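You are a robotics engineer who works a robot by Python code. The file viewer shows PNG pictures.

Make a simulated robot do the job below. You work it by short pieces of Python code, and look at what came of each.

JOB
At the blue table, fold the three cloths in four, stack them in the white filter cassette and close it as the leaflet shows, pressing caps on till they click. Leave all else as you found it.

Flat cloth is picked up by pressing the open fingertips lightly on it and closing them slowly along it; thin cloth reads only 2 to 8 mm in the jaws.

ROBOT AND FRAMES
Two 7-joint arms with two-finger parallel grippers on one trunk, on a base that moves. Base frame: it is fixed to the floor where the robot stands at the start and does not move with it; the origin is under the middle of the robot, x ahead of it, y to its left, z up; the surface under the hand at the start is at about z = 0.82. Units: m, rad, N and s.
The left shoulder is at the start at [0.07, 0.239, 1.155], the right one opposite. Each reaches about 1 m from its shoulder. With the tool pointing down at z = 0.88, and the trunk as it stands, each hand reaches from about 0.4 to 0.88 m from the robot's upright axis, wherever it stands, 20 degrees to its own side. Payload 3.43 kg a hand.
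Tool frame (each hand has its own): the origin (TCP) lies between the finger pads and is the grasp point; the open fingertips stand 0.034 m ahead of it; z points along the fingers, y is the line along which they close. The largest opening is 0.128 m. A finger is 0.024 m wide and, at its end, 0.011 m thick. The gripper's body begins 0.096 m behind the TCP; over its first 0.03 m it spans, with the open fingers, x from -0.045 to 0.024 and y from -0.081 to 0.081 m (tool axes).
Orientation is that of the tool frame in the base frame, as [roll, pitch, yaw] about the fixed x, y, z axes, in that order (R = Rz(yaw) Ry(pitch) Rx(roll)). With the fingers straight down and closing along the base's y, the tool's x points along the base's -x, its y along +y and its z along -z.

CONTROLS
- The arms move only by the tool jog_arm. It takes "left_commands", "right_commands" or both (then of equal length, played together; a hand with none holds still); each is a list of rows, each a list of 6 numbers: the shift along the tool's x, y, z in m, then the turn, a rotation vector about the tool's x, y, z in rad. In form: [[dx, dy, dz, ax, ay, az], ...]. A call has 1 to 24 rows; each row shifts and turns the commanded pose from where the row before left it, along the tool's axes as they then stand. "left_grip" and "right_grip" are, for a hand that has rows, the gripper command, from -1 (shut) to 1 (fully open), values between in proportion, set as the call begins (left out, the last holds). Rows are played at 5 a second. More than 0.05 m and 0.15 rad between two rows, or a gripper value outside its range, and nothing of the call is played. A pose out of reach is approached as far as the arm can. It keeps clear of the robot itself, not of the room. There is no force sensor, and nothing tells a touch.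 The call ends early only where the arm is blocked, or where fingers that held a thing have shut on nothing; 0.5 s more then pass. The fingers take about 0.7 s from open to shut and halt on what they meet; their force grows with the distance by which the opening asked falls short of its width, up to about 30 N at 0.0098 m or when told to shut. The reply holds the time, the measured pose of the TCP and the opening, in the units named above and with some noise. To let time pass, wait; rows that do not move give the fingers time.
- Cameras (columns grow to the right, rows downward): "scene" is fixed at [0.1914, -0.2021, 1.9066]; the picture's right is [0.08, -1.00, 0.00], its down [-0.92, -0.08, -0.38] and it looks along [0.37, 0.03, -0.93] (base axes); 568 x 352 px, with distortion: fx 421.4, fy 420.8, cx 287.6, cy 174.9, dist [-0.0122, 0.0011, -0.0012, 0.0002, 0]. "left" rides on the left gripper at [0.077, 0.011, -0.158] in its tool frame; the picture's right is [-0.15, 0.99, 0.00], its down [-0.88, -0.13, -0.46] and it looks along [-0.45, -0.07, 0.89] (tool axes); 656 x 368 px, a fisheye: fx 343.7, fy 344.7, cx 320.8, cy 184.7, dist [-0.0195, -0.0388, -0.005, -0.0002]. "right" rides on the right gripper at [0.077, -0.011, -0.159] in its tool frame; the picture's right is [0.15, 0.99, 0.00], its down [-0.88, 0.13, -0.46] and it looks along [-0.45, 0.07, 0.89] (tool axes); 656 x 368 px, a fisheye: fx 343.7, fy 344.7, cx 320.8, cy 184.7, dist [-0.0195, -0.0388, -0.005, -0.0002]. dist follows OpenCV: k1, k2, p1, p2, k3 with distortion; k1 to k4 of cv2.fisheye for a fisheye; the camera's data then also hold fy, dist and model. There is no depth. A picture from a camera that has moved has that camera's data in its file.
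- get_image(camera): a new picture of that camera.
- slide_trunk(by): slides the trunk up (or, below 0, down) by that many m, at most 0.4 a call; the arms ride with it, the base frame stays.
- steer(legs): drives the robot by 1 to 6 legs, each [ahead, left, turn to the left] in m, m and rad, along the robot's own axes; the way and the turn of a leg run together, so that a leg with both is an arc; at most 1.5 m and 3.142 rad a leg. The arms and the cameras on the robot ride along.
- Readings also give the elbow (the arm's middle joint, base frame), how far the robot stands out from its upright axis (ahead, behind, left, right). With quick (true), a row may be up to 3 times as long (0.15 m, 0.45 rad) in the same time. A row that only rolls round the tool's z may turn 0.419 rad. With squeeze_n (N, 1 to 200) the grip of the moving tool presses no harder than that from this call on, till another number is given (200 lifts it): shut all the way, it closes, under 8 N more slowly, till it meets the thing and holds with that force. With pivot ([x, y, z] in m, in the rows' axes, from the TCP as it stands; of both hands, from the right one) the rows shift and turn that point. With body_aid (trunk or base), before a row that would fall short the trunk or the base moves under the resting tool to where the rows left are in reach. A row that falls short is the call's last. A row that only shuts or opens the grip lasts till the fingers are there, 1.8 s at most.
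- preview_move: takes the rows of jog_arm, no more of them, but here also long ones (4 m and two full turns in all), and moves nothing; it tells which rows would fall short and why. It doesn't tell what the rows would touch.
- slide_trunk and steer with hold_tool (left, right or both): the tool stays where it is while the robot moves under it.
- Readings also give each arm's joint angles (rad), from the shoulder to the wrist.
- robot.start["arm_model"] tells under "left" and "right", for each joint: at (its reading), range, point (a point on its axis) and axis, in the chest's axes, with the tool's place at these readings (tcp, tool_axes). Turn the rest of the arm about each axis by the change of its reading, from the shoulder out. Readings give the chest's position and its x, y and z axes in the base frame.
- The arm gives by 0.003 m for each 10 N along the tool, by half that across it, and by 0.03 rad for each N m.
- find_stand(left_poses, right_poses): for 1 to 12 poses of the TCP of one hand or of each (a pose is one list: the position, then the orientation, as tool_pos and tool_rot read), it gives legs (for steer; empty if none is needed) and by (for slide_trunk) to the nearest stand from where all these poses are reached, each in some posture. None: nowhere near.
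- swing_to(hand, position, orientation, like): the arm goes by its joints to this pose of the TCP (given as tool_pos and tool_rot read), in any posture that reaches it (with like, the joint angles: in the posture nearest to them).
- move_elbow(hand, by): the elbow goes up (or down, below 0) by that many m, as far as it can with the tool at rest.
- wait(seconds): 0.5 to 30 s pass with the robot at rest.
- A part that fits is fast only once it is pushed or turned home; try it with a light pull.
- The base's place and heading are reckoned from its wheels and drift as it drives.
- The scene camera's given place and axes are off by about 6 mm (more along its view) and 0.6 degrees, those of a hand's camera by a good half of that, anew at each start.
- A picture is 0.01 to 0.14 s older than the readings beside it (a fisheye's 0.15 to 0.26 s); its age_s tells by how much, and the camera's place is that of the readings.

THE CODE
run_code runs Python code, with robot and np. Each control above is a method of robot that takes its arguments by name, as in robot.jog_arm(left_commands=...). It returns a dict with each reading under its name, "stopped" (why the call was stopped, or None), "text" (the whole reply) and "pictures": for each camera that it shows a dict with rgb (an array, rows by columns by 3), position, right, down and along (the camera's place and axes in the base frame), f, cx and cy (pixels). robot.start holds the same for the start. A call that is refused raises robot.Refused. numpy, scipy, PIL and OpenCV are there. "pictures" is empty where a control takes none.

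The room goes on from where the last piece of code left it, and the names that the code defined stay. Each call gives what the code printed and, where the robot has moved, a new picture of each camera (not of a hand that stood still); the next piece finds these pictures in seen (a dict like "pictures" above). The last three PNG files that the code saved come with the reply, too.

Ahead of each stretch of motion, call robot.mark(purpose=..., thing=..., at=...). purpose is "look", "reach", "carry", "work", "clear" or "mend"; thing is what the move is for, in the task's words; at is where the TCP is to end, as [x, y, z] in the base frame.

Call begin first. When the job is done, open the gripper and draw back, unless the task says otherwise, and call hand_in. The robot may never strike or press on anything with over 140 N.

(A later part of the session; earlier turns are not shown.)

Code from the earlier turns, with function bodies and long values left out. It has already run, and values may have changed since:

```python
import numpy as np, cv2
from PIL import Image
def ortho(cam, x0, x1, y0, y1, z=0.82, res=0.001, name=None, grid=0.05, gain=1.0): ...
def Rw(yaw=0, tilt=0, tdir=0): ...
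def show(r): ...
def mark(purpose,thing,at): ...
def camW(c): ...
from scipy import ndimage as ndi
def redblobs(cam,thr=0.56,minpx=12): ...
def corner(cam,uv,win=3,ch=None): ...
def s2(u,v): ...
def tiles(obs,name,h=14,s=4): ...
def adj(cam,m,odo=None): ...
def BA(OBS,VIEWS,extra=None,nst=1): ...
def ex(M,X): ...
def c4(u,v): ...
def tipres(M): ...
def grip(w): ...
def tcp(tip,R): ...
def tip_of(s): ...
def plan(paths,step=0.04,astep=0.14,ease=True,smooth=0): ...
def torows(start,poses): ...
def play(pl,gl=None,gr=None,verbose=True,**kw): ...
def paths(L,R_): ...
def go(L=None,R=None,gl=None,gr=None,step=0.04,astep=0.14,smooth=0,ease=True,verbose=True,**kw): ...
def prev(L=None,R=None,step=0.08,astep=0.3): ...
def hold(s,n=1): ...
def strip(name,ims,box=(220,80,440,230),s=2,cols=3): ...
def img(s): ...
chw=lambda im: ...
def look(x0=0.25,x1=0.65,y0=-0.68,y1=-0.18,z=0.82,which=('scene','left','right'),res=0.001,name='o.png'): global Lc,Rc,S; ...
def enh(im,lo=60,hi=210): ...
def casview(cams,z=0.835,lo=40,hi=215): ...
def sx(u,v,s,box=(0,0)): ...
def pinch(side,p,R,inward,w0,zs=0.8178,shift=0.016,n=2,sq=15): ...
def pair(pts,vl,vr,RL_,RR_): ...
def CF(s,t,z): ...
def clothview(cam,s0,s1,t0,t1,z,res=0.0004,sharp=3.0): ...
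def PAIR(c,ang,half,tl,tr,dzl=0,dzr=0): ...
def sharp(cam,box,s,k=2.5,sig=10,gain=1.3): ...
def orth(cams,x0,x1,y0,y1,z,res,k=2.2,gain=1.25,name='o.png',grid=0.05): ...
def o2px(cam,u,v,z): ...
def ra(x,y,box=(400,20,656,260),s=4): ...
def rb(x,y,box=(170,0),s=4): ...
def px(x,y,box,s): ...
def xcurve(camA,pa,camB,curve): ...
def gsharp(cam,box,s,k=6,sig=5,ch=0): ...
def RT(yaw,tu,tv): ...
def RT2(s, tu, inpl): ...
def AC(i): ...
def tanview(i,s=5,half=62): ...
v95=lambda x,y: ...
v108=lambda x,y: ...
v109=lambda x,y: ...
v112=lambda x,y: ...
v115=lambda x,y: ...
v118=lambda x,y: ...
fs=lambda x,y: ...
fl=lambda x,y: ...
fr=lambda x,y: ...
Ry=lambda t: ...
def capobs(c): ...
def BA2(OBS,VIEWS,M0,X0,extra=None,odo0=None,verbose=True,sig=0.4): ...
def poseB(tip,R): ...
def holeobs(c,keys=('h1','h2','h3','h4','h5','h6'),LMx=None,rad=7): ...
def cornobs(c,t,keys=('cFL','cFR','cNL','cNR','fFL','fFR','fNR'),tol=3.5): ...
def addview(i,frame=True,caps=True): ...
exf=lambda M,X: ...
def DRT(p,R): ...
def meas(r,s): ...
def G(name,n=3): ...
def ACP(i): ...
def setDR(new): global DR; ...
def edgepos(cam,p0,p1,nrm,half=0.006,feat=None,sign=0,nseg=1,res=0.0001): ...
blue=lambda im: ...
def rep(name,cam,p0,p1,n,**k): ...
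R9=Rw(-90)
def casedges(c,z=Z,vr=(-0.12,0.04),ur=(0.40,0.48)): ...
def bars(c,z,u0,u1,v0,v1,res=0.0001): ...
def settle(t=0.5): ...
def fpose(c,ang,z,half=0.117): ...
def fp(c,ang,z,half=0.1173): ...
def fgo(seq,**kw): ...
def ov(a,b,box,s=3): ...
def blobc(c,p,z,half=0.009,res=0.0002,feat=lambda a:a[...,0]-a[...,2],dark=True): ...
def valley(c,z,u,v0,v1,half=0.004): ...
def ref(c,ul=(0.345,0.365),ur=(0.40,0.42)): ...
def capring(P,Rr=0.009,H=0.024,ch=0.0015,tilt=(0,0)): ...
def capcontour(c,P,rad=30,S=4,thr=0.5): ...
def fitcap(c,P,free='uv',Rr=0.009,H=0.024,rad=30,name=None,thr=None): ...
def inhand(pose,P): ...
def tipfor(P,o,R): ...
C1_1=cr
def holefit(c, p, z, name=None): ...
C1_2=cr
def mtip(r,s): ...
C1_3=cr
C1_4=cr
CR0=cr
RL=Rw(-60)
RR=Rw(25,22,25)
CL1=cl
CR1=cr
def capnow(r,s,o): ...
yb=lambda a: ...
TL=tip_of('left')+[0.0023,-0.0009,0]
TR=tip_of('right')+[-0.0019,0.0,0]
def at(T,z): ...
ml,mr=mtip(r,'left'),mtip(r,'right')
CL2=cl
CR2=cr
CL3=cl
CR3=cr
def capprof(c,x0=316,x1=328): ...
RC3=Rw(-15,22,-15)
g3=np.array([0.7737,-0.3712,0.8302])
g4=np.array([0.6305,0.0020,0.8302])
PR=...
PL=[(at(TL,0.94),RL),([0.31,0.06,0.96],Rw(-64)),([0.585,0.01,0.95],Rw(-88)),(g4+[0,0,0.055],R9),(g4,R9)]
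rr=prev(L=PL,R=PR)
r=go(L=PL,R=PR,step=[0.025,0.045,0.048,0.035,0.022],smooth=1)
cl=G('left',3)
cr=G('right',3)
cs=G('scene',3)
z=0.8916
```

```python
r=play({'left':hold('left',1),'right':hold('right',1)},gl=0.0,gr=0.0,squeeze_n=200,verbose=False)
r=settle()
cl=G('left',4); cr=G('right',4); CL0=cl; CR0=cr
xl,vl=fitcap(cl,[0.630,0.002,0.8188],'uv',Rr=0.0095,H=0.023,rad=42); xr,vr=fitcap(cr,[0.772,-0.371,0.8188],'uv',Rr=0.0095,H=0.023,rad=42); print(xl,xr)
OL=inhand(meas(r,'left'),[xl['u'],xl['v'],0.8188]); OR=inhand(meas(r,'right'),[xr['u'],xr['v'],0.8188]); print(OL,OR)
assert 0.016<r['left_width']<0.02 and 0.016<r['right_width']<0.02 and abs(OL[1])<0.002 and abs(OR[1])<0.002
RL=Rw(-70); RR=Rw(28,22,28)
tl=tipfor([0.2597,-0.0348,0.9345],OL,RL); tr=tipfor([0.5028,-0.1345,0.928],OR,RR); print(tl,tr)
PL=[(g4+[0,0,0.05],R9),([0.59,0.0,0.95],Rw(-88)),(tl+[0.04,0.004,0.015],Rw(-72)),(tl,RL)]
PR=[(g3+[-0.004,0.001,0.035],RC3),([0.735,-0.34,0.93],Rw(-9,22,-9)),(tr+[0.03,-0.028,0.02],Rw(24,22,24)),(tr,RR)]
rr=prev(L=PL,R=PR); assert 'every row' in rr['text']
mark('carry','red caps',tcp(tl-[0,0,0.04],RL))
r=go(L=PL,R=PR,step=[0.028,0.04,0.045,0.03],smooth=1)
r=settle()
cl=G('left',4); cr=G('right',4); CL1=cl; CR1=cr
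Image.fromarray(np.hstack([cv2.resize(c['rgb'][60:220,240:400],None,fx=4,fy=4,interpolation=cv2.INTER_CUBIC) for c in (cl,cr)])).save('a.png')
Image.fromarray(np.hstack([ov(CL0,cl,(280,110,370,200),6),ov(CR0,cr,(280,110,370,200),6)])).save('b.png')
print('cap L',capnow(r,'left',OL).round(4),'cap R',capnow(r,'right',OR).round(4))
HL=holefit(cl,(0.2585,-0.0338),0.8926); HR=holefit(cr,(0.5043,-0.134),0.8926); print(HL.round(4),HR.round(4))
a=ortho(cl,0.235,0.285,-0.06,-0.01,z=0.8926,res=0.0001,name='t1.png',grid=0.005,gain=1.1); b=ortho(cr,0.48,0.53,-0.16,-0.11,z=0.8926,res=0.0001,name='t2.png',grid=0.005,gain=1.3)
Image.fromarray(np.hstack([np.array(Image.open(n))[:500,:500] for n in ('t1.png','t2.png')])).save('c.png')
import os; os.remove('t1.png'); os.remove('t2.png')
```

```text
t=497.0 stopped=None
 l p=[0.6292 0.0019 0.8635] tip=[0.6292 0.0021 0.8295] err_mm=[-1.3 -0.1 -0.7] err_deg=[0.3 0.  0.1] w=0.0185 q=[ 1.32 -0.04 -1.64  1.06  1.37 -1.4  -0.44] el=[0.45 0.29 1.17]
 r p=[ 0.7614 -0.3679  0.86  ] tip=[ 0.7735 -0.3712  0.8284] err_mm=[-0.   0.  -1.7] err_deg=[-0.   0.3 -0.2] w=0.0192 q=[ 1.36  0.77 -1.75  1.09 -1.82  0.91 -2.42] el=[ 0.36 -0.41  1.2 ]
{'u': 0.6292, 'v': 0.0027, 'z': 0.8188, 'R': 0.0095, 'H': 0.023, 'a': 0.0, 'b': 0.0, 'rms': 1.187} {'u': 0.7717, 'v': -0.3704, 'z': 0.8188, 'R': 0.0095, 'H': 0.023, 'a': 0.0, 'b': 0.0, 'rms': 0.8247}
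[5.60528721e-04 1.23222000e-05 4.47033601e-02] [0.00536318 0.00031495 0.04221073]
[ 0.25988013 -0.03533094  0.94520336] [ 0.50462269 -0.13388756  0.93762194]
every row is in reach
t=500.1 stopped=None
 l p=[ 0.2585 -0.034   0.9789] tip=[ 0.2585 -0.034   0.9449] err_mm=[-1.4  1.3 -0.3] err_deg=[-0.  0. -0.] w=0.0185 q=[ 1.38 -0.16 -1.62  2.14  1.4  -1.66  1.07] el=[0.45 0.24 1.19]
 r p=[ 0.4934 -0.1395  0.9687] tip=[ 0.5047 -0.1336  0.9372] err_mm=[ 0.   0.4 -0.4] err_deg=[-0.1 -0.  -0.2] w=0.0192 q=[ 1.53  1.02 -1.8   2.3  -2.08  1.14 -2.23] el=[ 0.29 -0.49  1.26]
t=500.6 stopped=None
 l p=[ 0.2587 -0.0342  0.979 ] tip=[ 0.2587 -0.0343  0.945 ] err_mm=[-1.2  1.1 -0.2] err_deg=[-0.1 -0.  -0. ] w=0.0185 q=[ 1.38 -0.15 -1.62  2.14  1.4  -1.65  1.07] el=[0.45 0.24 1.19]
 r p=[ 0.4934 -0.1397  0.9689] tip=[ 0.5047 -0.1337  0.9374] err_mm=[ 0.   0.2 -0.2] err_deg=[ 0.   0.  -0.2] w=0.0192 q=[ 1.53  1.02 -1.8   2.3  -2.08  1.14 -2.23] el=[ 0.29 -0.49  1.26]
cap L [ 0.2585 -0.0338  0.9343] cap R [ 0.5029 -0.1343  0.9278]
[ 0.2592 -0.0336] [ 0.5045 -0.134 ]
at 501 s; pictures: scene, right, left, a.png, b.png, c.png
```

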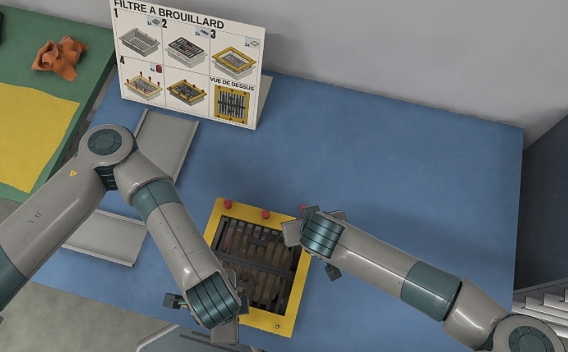

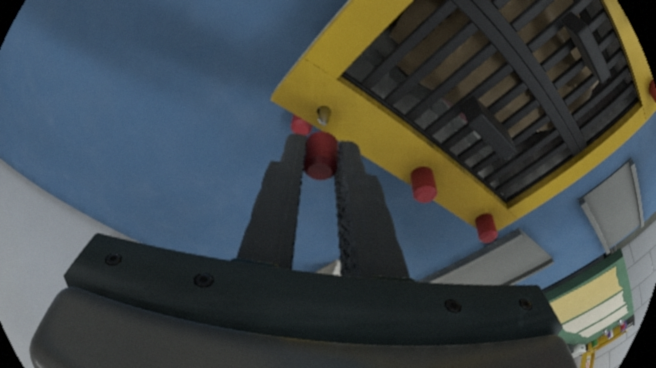

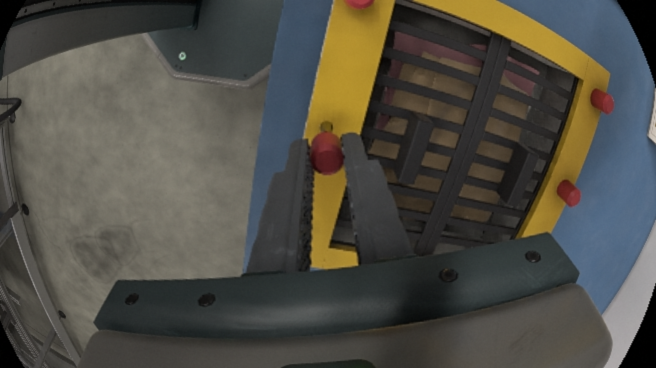

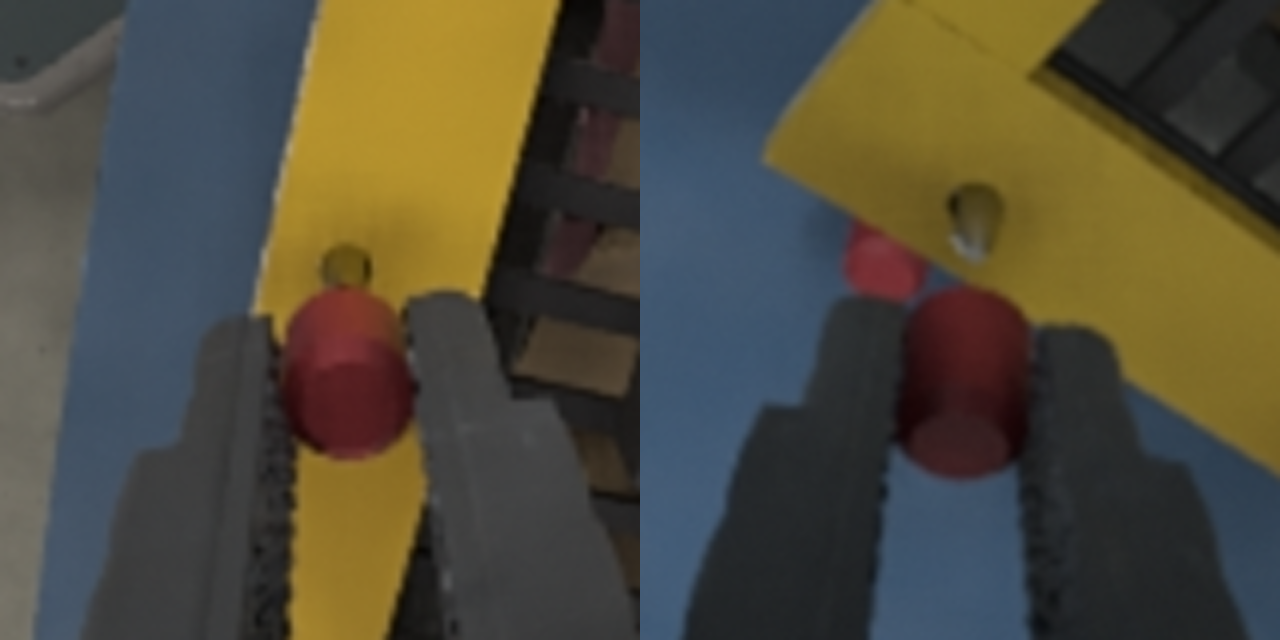

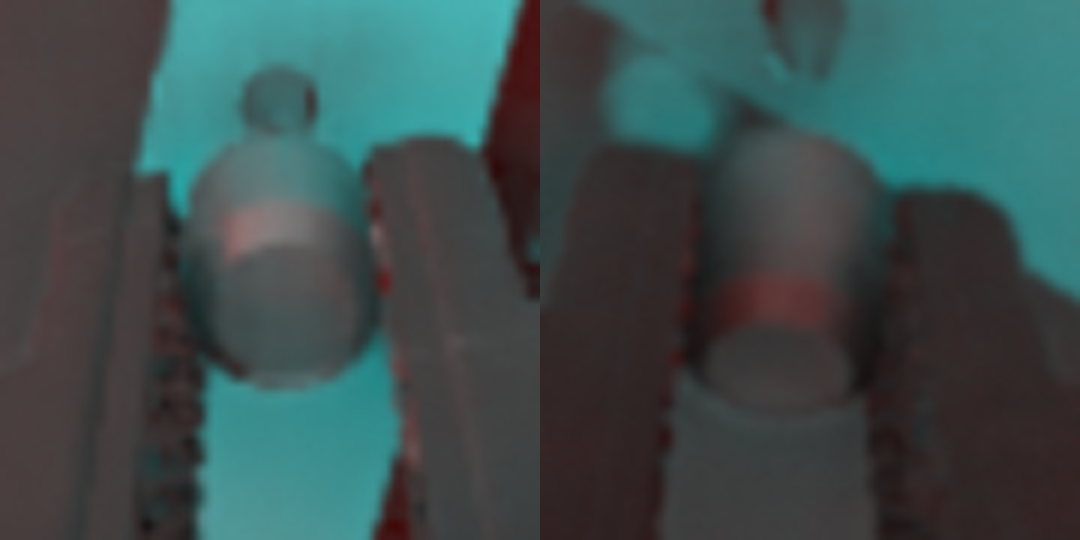

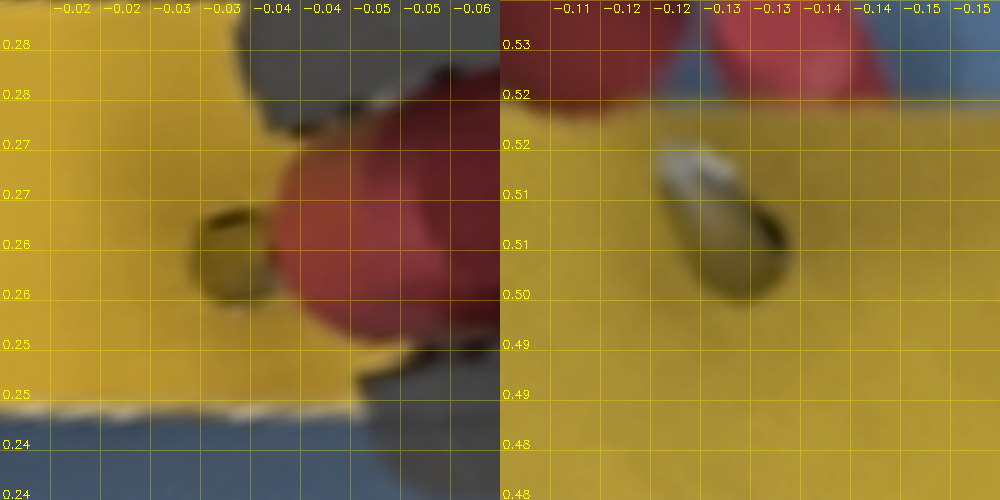

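```python
TL=tip_of('left')+[0.0003,0.0002,0]; TR=tip_of('right')+[0.0007,0.0004,0]
mark('work','red caps',tcp([TL[0],TL[1],0.903],RL))
r=go(L=[(at(TL,0.924),RL),(at(TL,0.9018),RL)],R=[(at(TR,0.924),RR),(at(TR,0.9016),RR)],step=[0.01,0.005],ease=False,verbose=False)
ml,mr=mtip(r,'left'),mtip(r,'right'); print('touch',ml.round(4),mr.round(4))
assert ml[2]<0.906 and mr[2]<0.906
r=go(L=[(at(TL,0.8955),RL)],R=[(at(TR,0.8950),RR)],step=0.0035,ease=False,verbose=False)
ml2,mr2=mtip(r,'left'),mtip(r,'right'); print('pressed',ml2.round(4),mr2.round(4),'step mm',round((ml-ml2)[2]*1e3,2),round((mr-mr2)[2]*1e3,2))
r=go(L=[(at(TL,ml2[2]+0.0025),RL)],R=[(at(TR,mr2[2]+0.0025),RR)],step=0.006,ease=False,verbose=False)
r=settle(); print('pulled',mtip(r,'left').round(4),mtip(r,'right').round(4))
cl=G('left',4); cr=G('right',4); CL3=cl; CR3=cr
print('R',capprof(CR1),capprof(CR3)); print('L',capprof(CL1,321,333),capprof(CL3,321,333))
Image.fromarray(np.hstack([ov(CL1,cl,(280,110,370,200),6),ov(CR1,cr,(280,110,370,200),6)])).save('b.png')
```

```text
touch [ 0.2585 -0.034   0.9039] [ 0.5054 -0.133   0.9035]
pressed [ 0.2587 -0.0345  0.9028] [ 0.5054 -0.1334  0.9025] step mm 1.1 1.07
t=504.6 stopped=None
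 l p=[ 0.2587 -0.0343  0.9367] tip=[ 0.2587 -0.0344  0.9027] err_mm=[-1.5  0.8 -2.6] err_deg=[-0.2 -0.1 -0. ] w=0.0185 q=[ 1.32 -0.14 -1.7   2.12  1.3  -1.62  1.05] el=[0.44 0.25 1.17]
 r p=[ 0.4942 -0.1394  0.934 ] tip=[ 0.5055 -0.1335  0.9025] err_mm=[ 0.1  0.1 -2.5] err_deg=[-0.1 -0.  -0.2] w=0.0192 q=[ 1.46  1.01 -1.82  2.27 -2.16  1.1  -2.22] el=[ 0.29 -0.48  1.24]
pulled [ 0.2587 -0.0344  0.9027] [ 0.5055 -0.1335  0.9025]
R (np.float64(131.95), np.float64(178.69)) (np.float64(132.25), np.float64(178.79))
L (np.float64(131.46), np.float64(173.85)) (np.float64(132.25), np.float64(174.24))
at 505 s; pictures: scene, right, left, b.png
```

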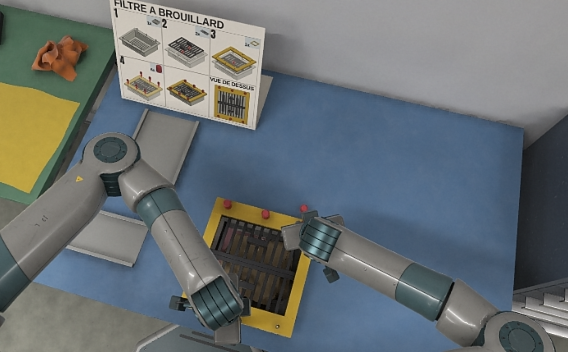

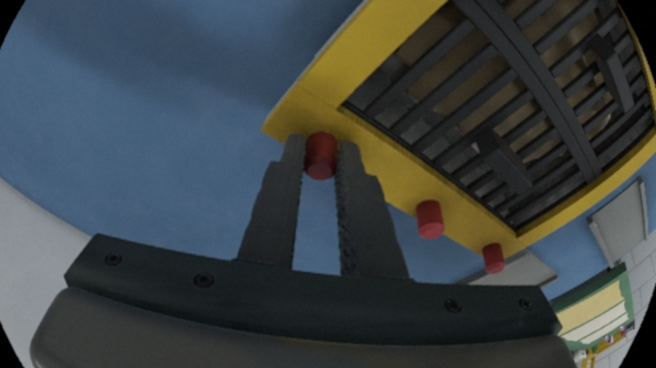

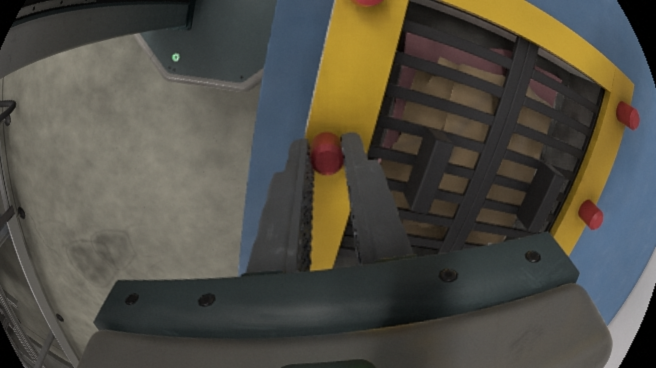

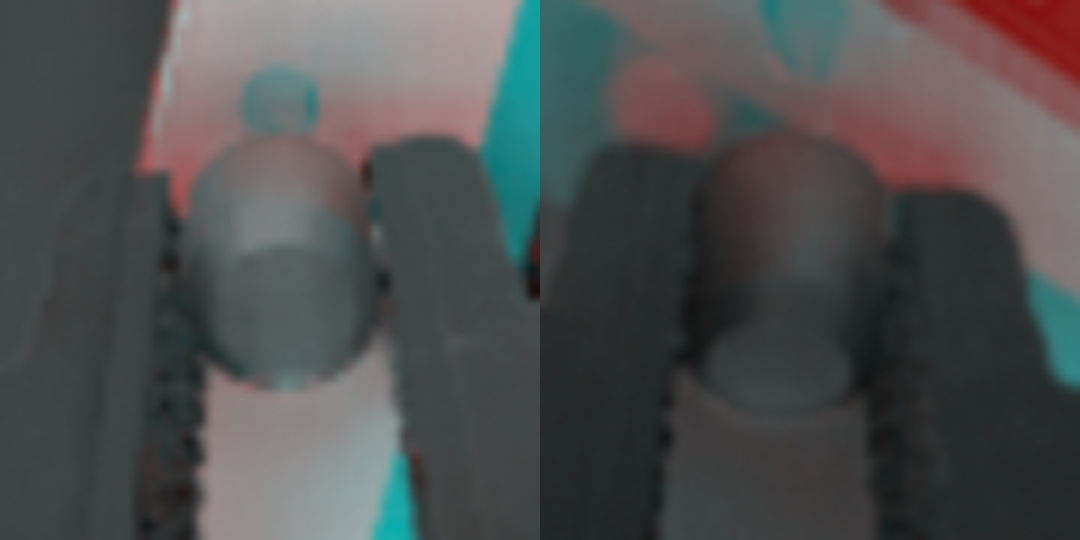

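```python
mark('clear','red caps',tcp([0.58,-0.37,1.0],RR))
r=go(L=[(at(TL,0.9040),RL)],R=[(at(TR,0.9038),RR)],gl=0.04,gr=0.04,step=0.01,ease=False,verbose=False); print(r['left_width'],r['right_width'])
R17=Rw(-170); g5=np.array([0.5662,-0.1203,0.8302]); RPK=Rw(10,22,10)
mark('reach','red cap',tcp(g5,R17))
PR=[(np.array(at(TR,0.945))+[-0.003,-0.002,0],RR),([0.52,-0.20,0.975],Rw(24,22,24)),([0.575,-0.37,1.0],RPK),([0.575,-0.37,1.0],RPK),([0.575,-0.37,1.0],RPK)]
PL=[(at(TL,0.945),RL),([0.30,-0.04,0.965],Rw(-80)),([0.54,-0.11,0.96],Rw(-162)),(g5+[0,0,0.095],R17),(g5,R17)]
RN=Rw(-115); tn=np.array([0.260,-0.1348,0.945])
rr=prev(L=PL+[(g5+[0,0,0.12],R17),(tn,RN),(tn-[0,0,0.05],RN)],R=PR+[PR[-1]]*3); assert 'every row' in rr['text']
r=go(L=PL,R=PR,step=[0.025,0.045,0.045,0.035,0.025],smooth=1)
cl=G('left',3); cs=G('scene',3)
Image.fromarray(cv2.resize(cl['rgb'],None,fx=2,fy=2,interpolation=cv2.INTER_CUBIC)).save('a.png')
```

```text
0.0395 0.0403
every row is in reach
t=510.8 stopped=None
 l p=[ 0.5642 -0.1201  0.8632] tip=[ 0.5641 -0.12    0.8292] err_mm=[-2.   0.2 -1. ] err_deg=[ 0.2  0.1 -0.2] w=0.0395 q=[ 1.32 -0.29 -1.7   0.93  1.41 -1.38 -1.71] el=[0.43 0.19 1.17]
 r p=[ 0.5628 -0.3726  1.0302] tip=[ 0.5751 -0.3703  0.9986] err_mm=[ 0.3 -0.4 -1.3] err_deg=[ 0.1  0.3 -0. ] w=0.0403 q=[ 1.65  1.32 -1.73  1.92 -1.75  1.14 -2.68] el=[ 0.17 -0.55  1.28]
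at 511 s; pictures: scene, right, left, a.png
```

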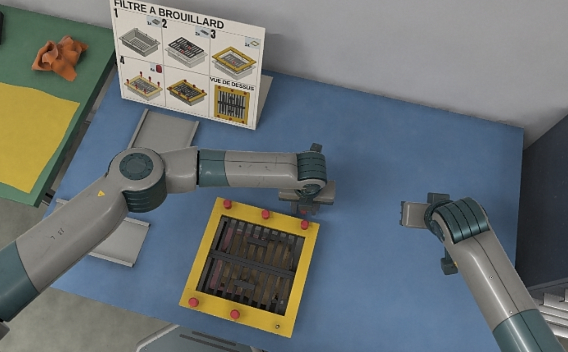

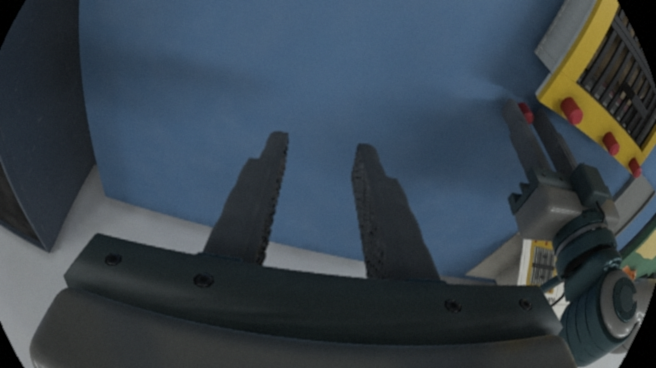

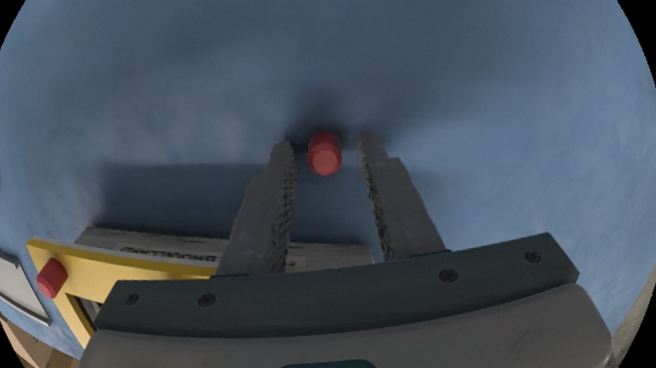

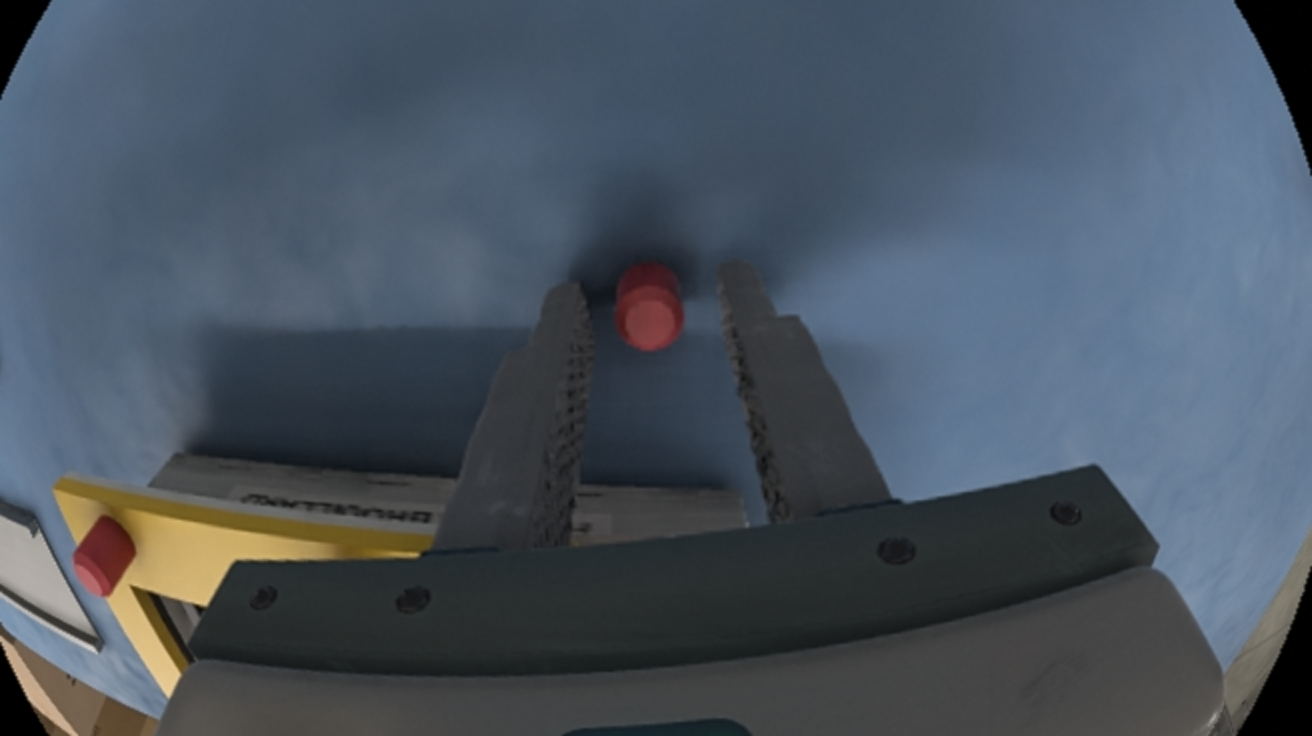

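```python
g5=g5+[-0.0003,0.0015,0]
r=go(L=[(g5,R17)],gl=0.0,squeeze_n=200,step=0.01,ease=False,verbose=False)
r=settle()
cl=G('left',4); CL0=cl
xl,vl=fitcap(cl,[0.564,-0.119,0.8188],'uv',Rr=0.0095,H=0.023,rad=42); print(xl)
OL=inhand(meas(r,'left'),[xl['u'],xl['v'],0.8188]); print(OL); Image.fromarray(vl).save('c.png')
assert 0.016<r['left_width']<0.02 and abs(OL[1])<0.002
tl=tipfor([0.2598,-0.1346,0.9345],OL,RN); print(tl)
PL=[(g5+[0,0,0.09],R17),(g5+[-0.012,0,0.125],Rw(-168)),(tl+[0.04,0.002,0.015],Rw(-121)),(tl,RN)]
rr=prev(L=PL); assert 'every row' in rr['text']
mark('carry','red cap',tcp(tl-[0,0,0.04],RN))
r=go(L=PL,step=[0.035,0.04,0.045,0.03],smooth=1)
r=settle()
cl=G('left',4); CL1=cl
Image.fromarray(cv2.resize(cl['rgb'][60:220,240:400],None,fx=4,fy=4,interpolation=cv2.INTER_CUBIC)).save('a.png')
print('cap L',capnow(r,'left',OL).round(4),capprof(CL0,321,333),capprof(CL1,321,333))
HL=holefit(cl,(0.2585,-0.1335),0.8926); print(HL.round(4))
a=ortho(cl,0.235,0.285,-0.16,-0.11,z=0.8926,res=0.0001,name='b.png',grid=0.005,gain=1.1)
```

```text
t=512.1 stopped=None
 l p=[ 0.5637 -0.1185  0.8633] tip=[ 0.5635 -0.1183  0.8293] err_mm=[-2.2  0.3 -0.9] err_deg=[ 0.3  0.3 -0.2] w=0.0185 q=[ 1.32 -0.29 -1.7   0.94  1.41 -1.38 -1.71] el=[0.43 0.19 1.17]
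 r p=[ 0.5628 -0.3726  1.0302] tip=[ 0.5751 -0.3703  0.9986] err_mm=[ 0.3 -0.4 -1.3] err_deg=[ 0.1  0.3 -0. ] w=0.0403 q=[ 1.65  1.32 -1.73  1.92 -1.75  1.14 -2.68] el=[ 0.17 -0.55  1.28]
{'u': 0.5656, 'v': -0.1184, 'z': 0.8188, 'R': 0.0095, 'H': 0.023, 'a': 0.0, 'b': 0.0, 'rms': 0.9601}
[0.00206138 0.00049644 0.04449003]
[ 0.25847889 -0.13625844  0.94499003]
every row is in reach
t=515.0 stopped=None
 l p=[ 0.2556 -0.1349  0.9789] tip=[ 0.2556 -0.1348  0.9449] err_mm=[-2.9  1.4 -0.1] err_deg=[ 0.1  0.  -0.1] w=0.0185 q=[ 1.42 -0.36 -1.64  1.84  1.43 -1.59  0.2 ] el=[0.42 0.16 1.22]
 r p=[ 0.5627 -0.3726  1.0303] tip=[ 0.5751 -0.3703  0.9987] err_mm=[ 0.2 -0.4 -1.2] err_deg=[ 0.1  0.3 -0. ] w=0.0403 q=[ 1.65  1.32 -1.73  1.92 -1.75  1.14 -2.68] el=[ 0.17 -0.55  1.28]
t=515.5 stopped=None
 l p=[ 0.2558 -0.135   0.979 ] tip=[ 0.2557 -0.1349  0.945 ] err_mm=[-2.7  1.2  0. ] err_deg=[ 0.2  0.1 -0.2] w=0.0185 q=[ 1.42 -0.36 -1.64  1.84  1.43 -1.59  0.19] el=[0.42 0.16 1.21]
 r p=[ 0.5627 -0.3726  1.0302] tip=[ 0.5751 -0.3703  0.9986] err_mm=[ 0.2 -0.4 -1.3] err_deg=[ 0.1  0.3 -0. ] w=0.0403 q=[ 1.65  1.32 -1.73  1.92 -1.75  1.14 -2.68] el=[ 0.17 -0.55  1.28]
cap L [ 0.257  -0.1332  0.9345] (np.float64(129.78), np.float64(173.75)) (np.float64(130.77), np.float64(172.66))
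[ 0.2586 -0.1339]
at 516 s; pictures: scene, left, c.png, a.png, b.png
```

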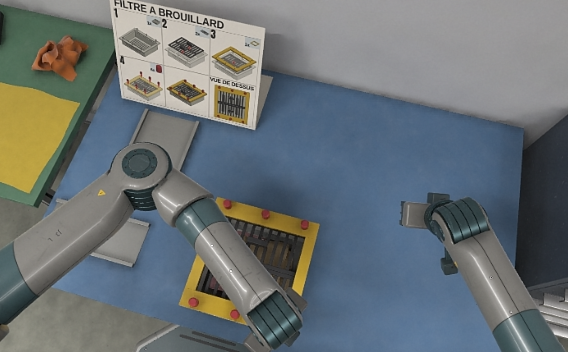

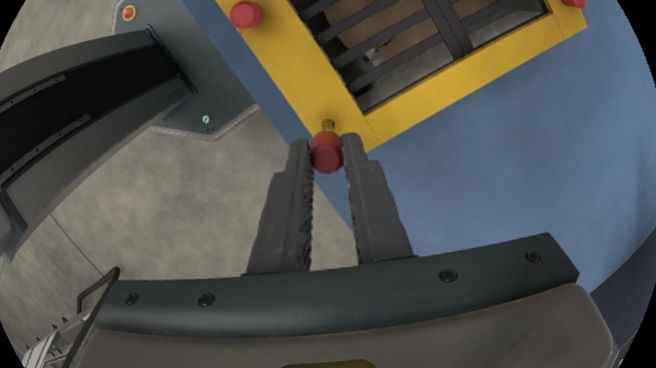

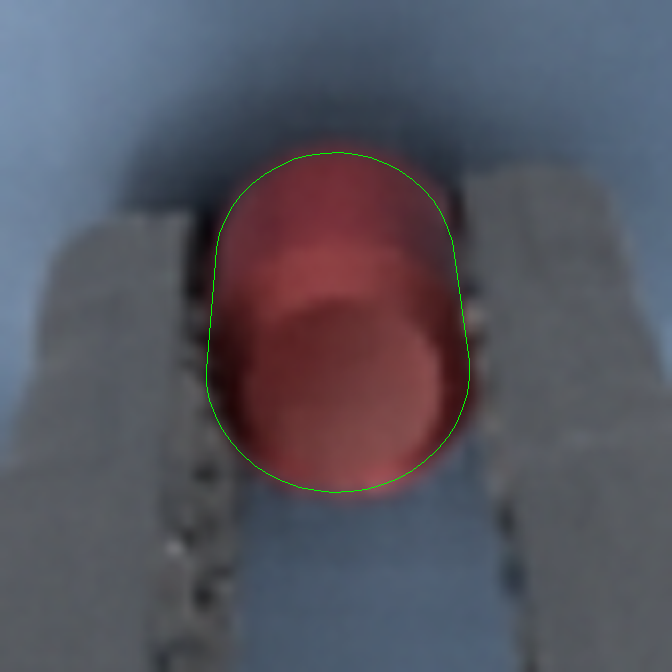

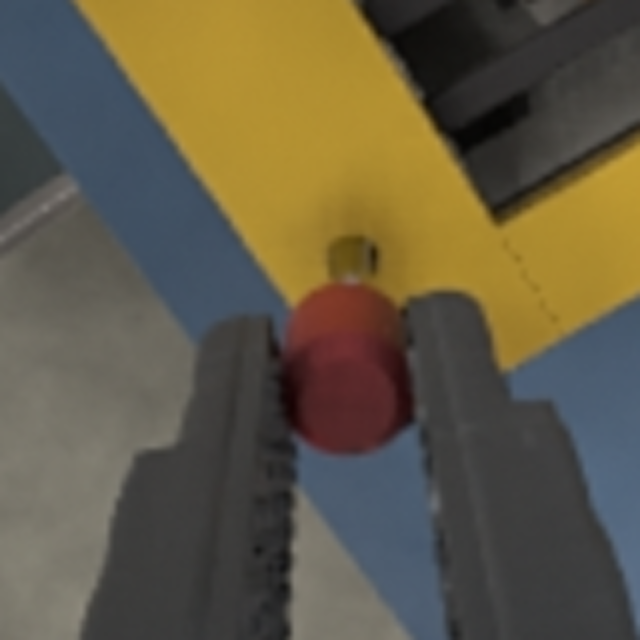

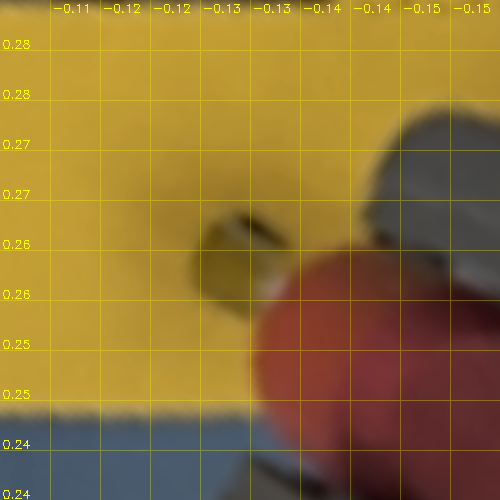

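```python
TL=tip_of('left')+[0.0012,-0.0004,0]
mark('work','red cap',tcp([TL[0],TL[1],0.903],RN))
r=go(L=[(at(TL,0.924),RN),(at(TL,0.9016),RN)],step=[0.01,0.005],ease=False,verbose=False)
ml=mtip(r,'left'); print('touch',ml.round(4)); assert ml[2]<0.906
r=go(L=[(at(TL,0.8953),RN)],step=0.0035,ease=False,verbose=False)
ml2=mtip(r,'left'); print('pressed',ml2.round(4),'step mm',round((ml-ml2)[2]*1e3,2))
r=go(L=[(at(TL,ml2[2]+0.0027),RN)],step=0.006,ease=False,verbose=False)
r=settle(); print('pulled',mtip(r,'left').round(4))
cl=G('left',4); CL3=cl
print('L',capprof(CL1,321,333),capprof(CL3,321,333))
Image.fromarray(ov(CL1,cl,(280,110,370,200),6)).save('b.png')
```

```text
touch [ 0.2573 -0.1353  0.904 ]
pressed [ 0.257  -0.135   0.9029] step mm 1.1
t=519.0 stopped=None
 l p=[ 0.2571 -0.1351  0.9369] tip=[ 0.2571 -0.135   0.9029] err_mm=[-2.5  1.5 -2.7] err_deg=[ 0.2  0.1 -0.2] w=0.0185 q=[ 1.36 -0.36 -1.72  1.81  1.36 -1.55  0.18] el=[0.42 0.16 1.19]
 r p=[ 0.5627 -0.3728  1.0305] tip=[ 0.5751 -0.3705  0.9989] err_mm=[ 0.3 -0.6 -1. ] err_deg=[ 0.1  0.3 -0. ] w=0.0403 q=[ 1.65  1.32 -1.73  1.92 -1.75  1.14 -2.68] el=[ 0.17 -0.55  1.28]
pulled [ 0.2571 -0.135   0.9029]
L (np.float64(130.77), np.float64(172.66)) (np.float64(130.97), np.float64(172.66))
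at 519 s; pictures: scene, left, b.png
```

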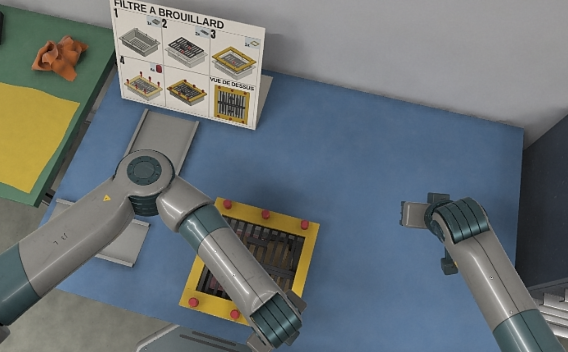

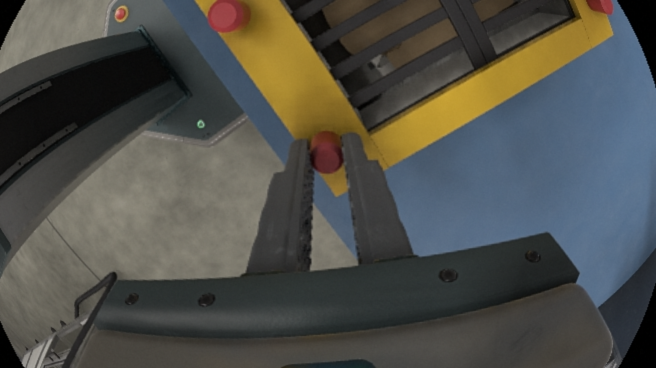

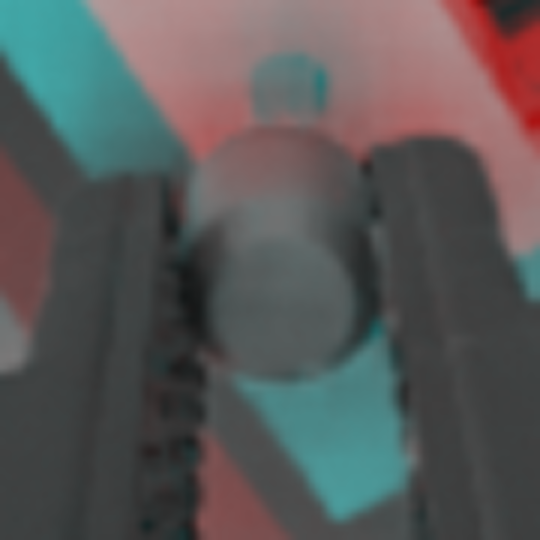

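```python
mark('clear','red cap',tcp([0.385,0.22,1.03],R9))
r=go(L=[(at(TL,0.9042),RN)],gl=0.05,step=0.01,ease=False,verbose=False); print(r['left_width'])
PL=[(at(TL,0.95),RN),([0.29,-0.06,1.0],Rw(-110)),([0.385,0.22,1.03],R9)]
rr=prev(L=PL); assert 'every row' in rr['text']
r=go(L=PL,step=[0.025,0.04,0.045],smooth=1)
r=settle(1.0)
cl=G('left',4); cs=G('scene',5); cr=G('right',3)
Image.fromarray(cv2.resize(cl['rgb'],None,fx=2,fy=2,interpolation=cv2.INTER_CUBIC)).save('a.png')
_=ortho(cs,0.22,0.54,-0.19,0.13,z=0.8916,res=0.0003,name='b.png',grid=0,gain=1.2)
Image.fromarray(cv2.resize(cs['rgb'],None,fx=2.2,fy=2.2,interpolation=cv2.INTER_CUBIC)).save('c.png')
```

```text
0.0497
every row is in reach
t=523.2 stopped=None
 l p=[0.3839 0.2213 1.0643] tip=[0.384  0.2213 1.0303] err_mm=[-1.1  1.3  0.3] err_deg=[-0.  -0.2 -0.2] w=0.0497 q=[ 1.52  0.6  -1.42  2.37  1.62 -1.68  0.19] el=[0.41 0.56 1.26]
 r p=[ 0.5626 -0.3723  1.0303] tip=[ 0.575  -0.37    0.9987] err_mm=[ 0.2 -0.1 -1.2] err_deg=[ 0.1  0.3 -0. ] w=0.0403 q=[ 1.65  1.33 -1.73  1.92 -1.75  1.14 -2.68] el=[ 0.17 -0.55  1.28]
t=524.2 stopped=None
 l p=[0.384  0.2206 1.0637] tip=[0.3842 0.2206 1.0297] err_mm=[-1.   0.6 -0.3] err_deg=[-0.  -0.2 -0.2] w=0.0497 q=[ 1.52  0.6  -1.43  2.37  1.62 -1.68  0.19] el=[0.41 0.56 1.26]
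 r p=[ 0.5628 -0.3725  1.0302] tip=[ 0.5751 -0.3702  0.9986] err_mm=[ 0.3 -0.3 -1.3] err_deg=[ 0.1  0.3 -0. ] w=0.0403 q=[ 1.65  1.33 -1.73  1.92 -1.75  1.14 -2.68] el=[ 0.17 -0.55  1.28]
at 524 s; pictures: scene, left, a.png, b.png, c.png
```

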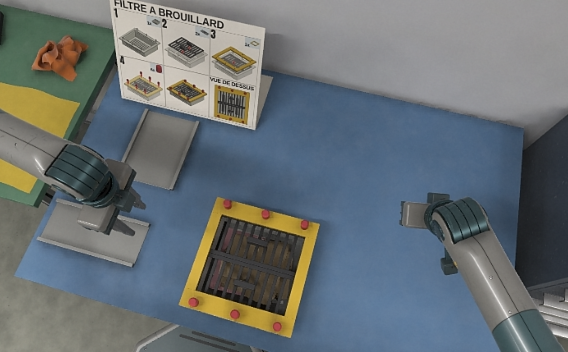

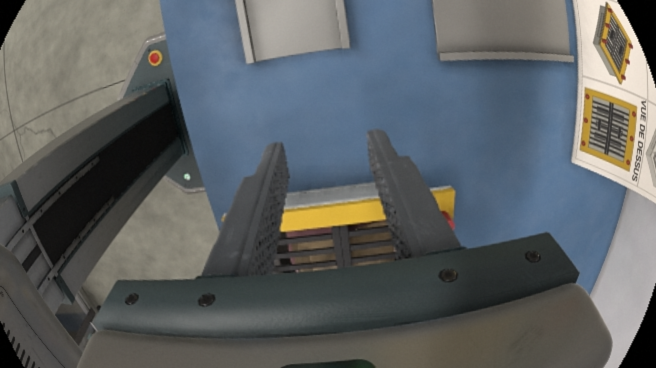

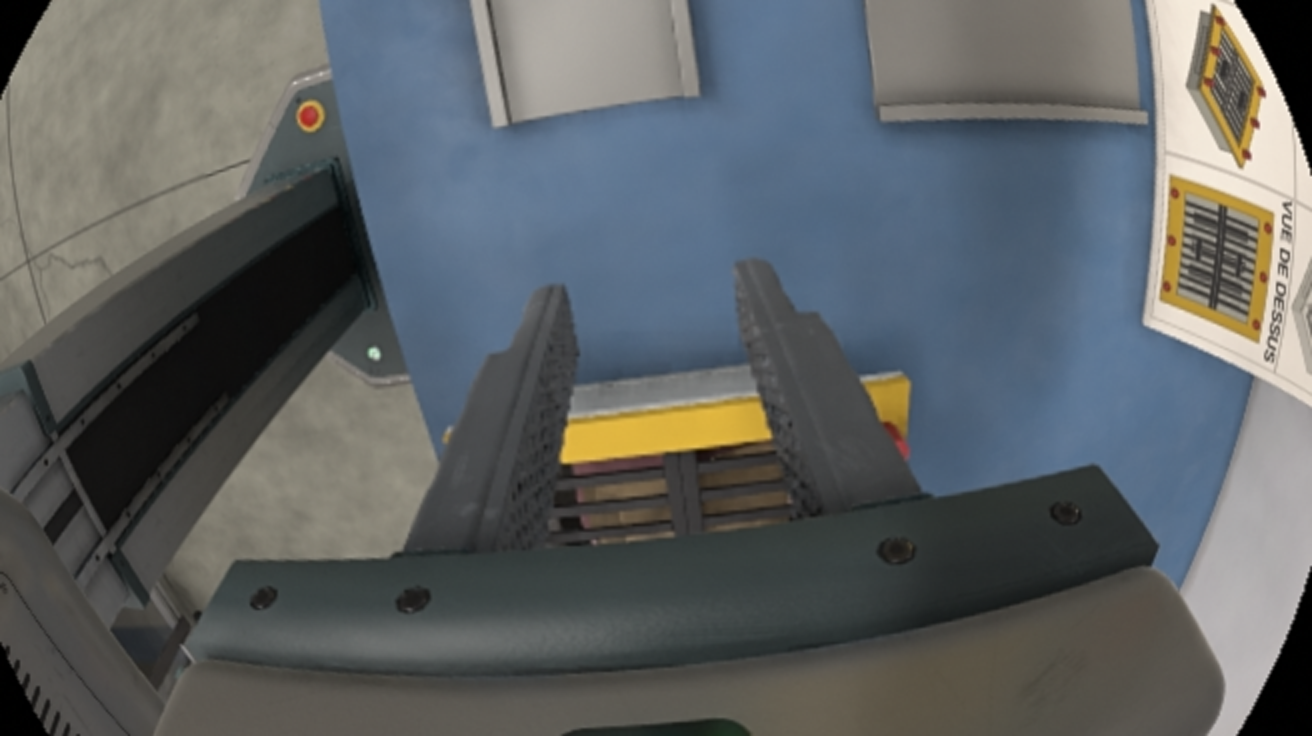

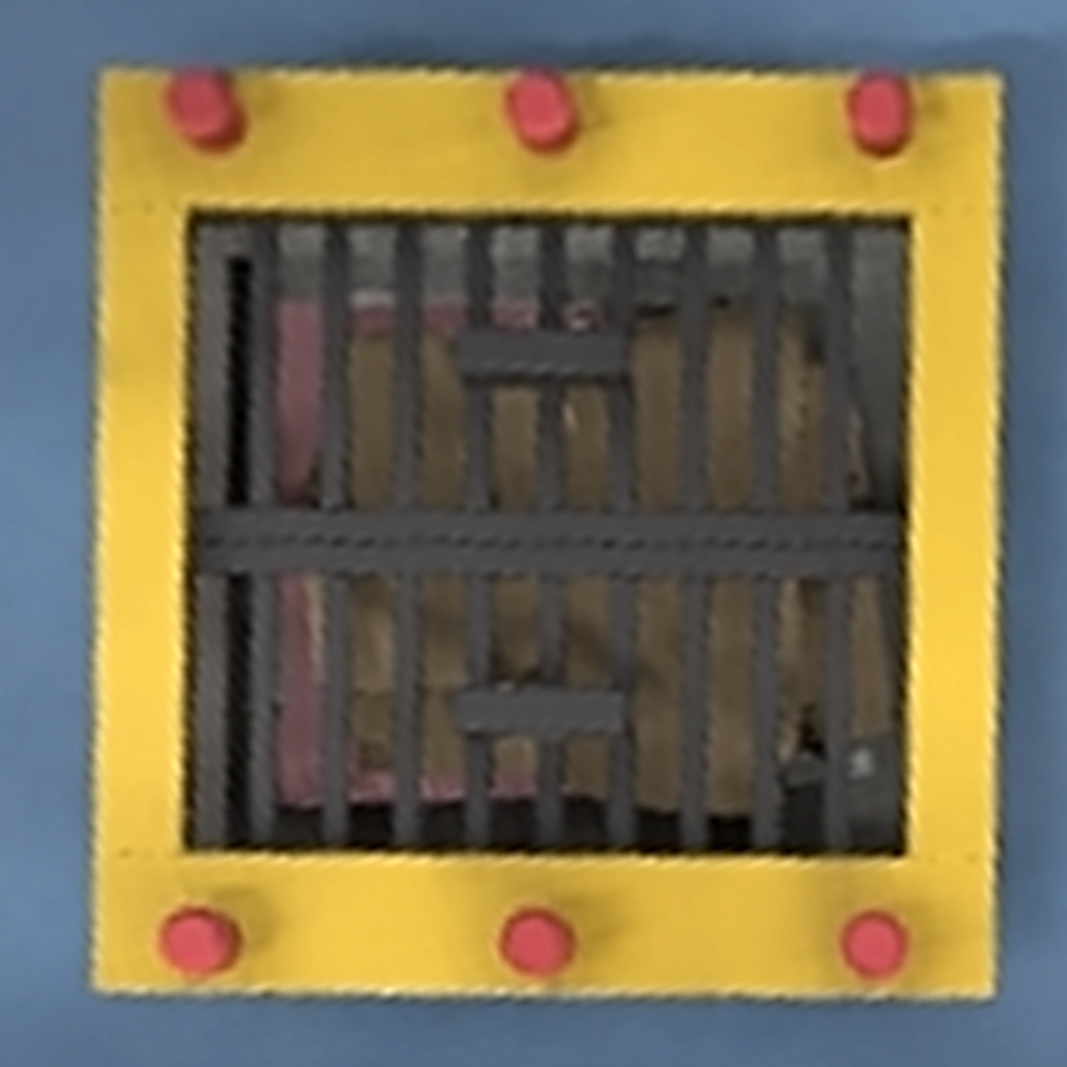

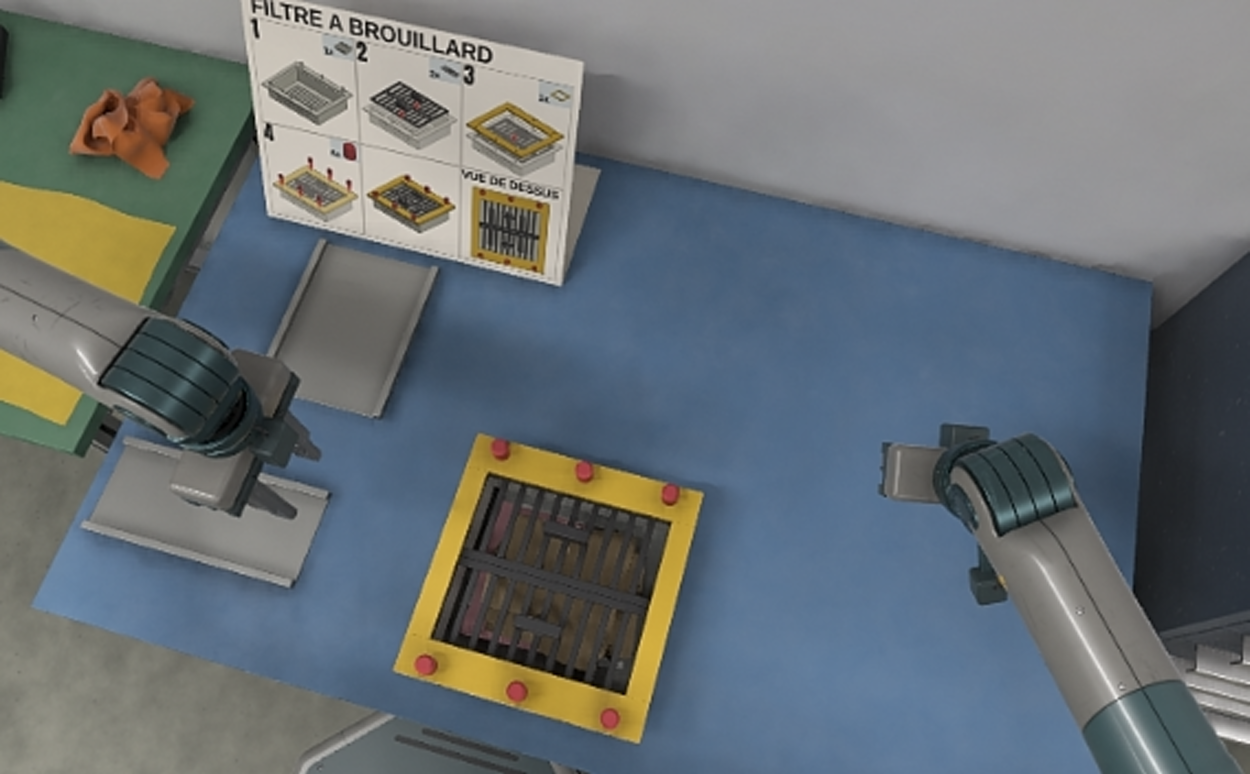

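```python
s0=robot.start['pictures']['scene']['rgb']
Image.fromarray(np.vstack([cv2.resize(a,None,fx=1.7,fy=1.7,interpolation=cv2.INTER_CUBIC) for a in (s0,cs['rgb'])])).save('a.png')
A=s0.astype(float).mean(2); B=cs['rgb'].astype(float).mean(2)
Image.fromarray(cv2.resize(np.stack([A,B,B],-1).clip(0,255).astype(np.uint8),None,fx=2.2,fy=2.2,interpolation=cv2.INTER_CUBIC)).save('b.png')
```

```text
at 524 s; pictures: a.png, b.png
```

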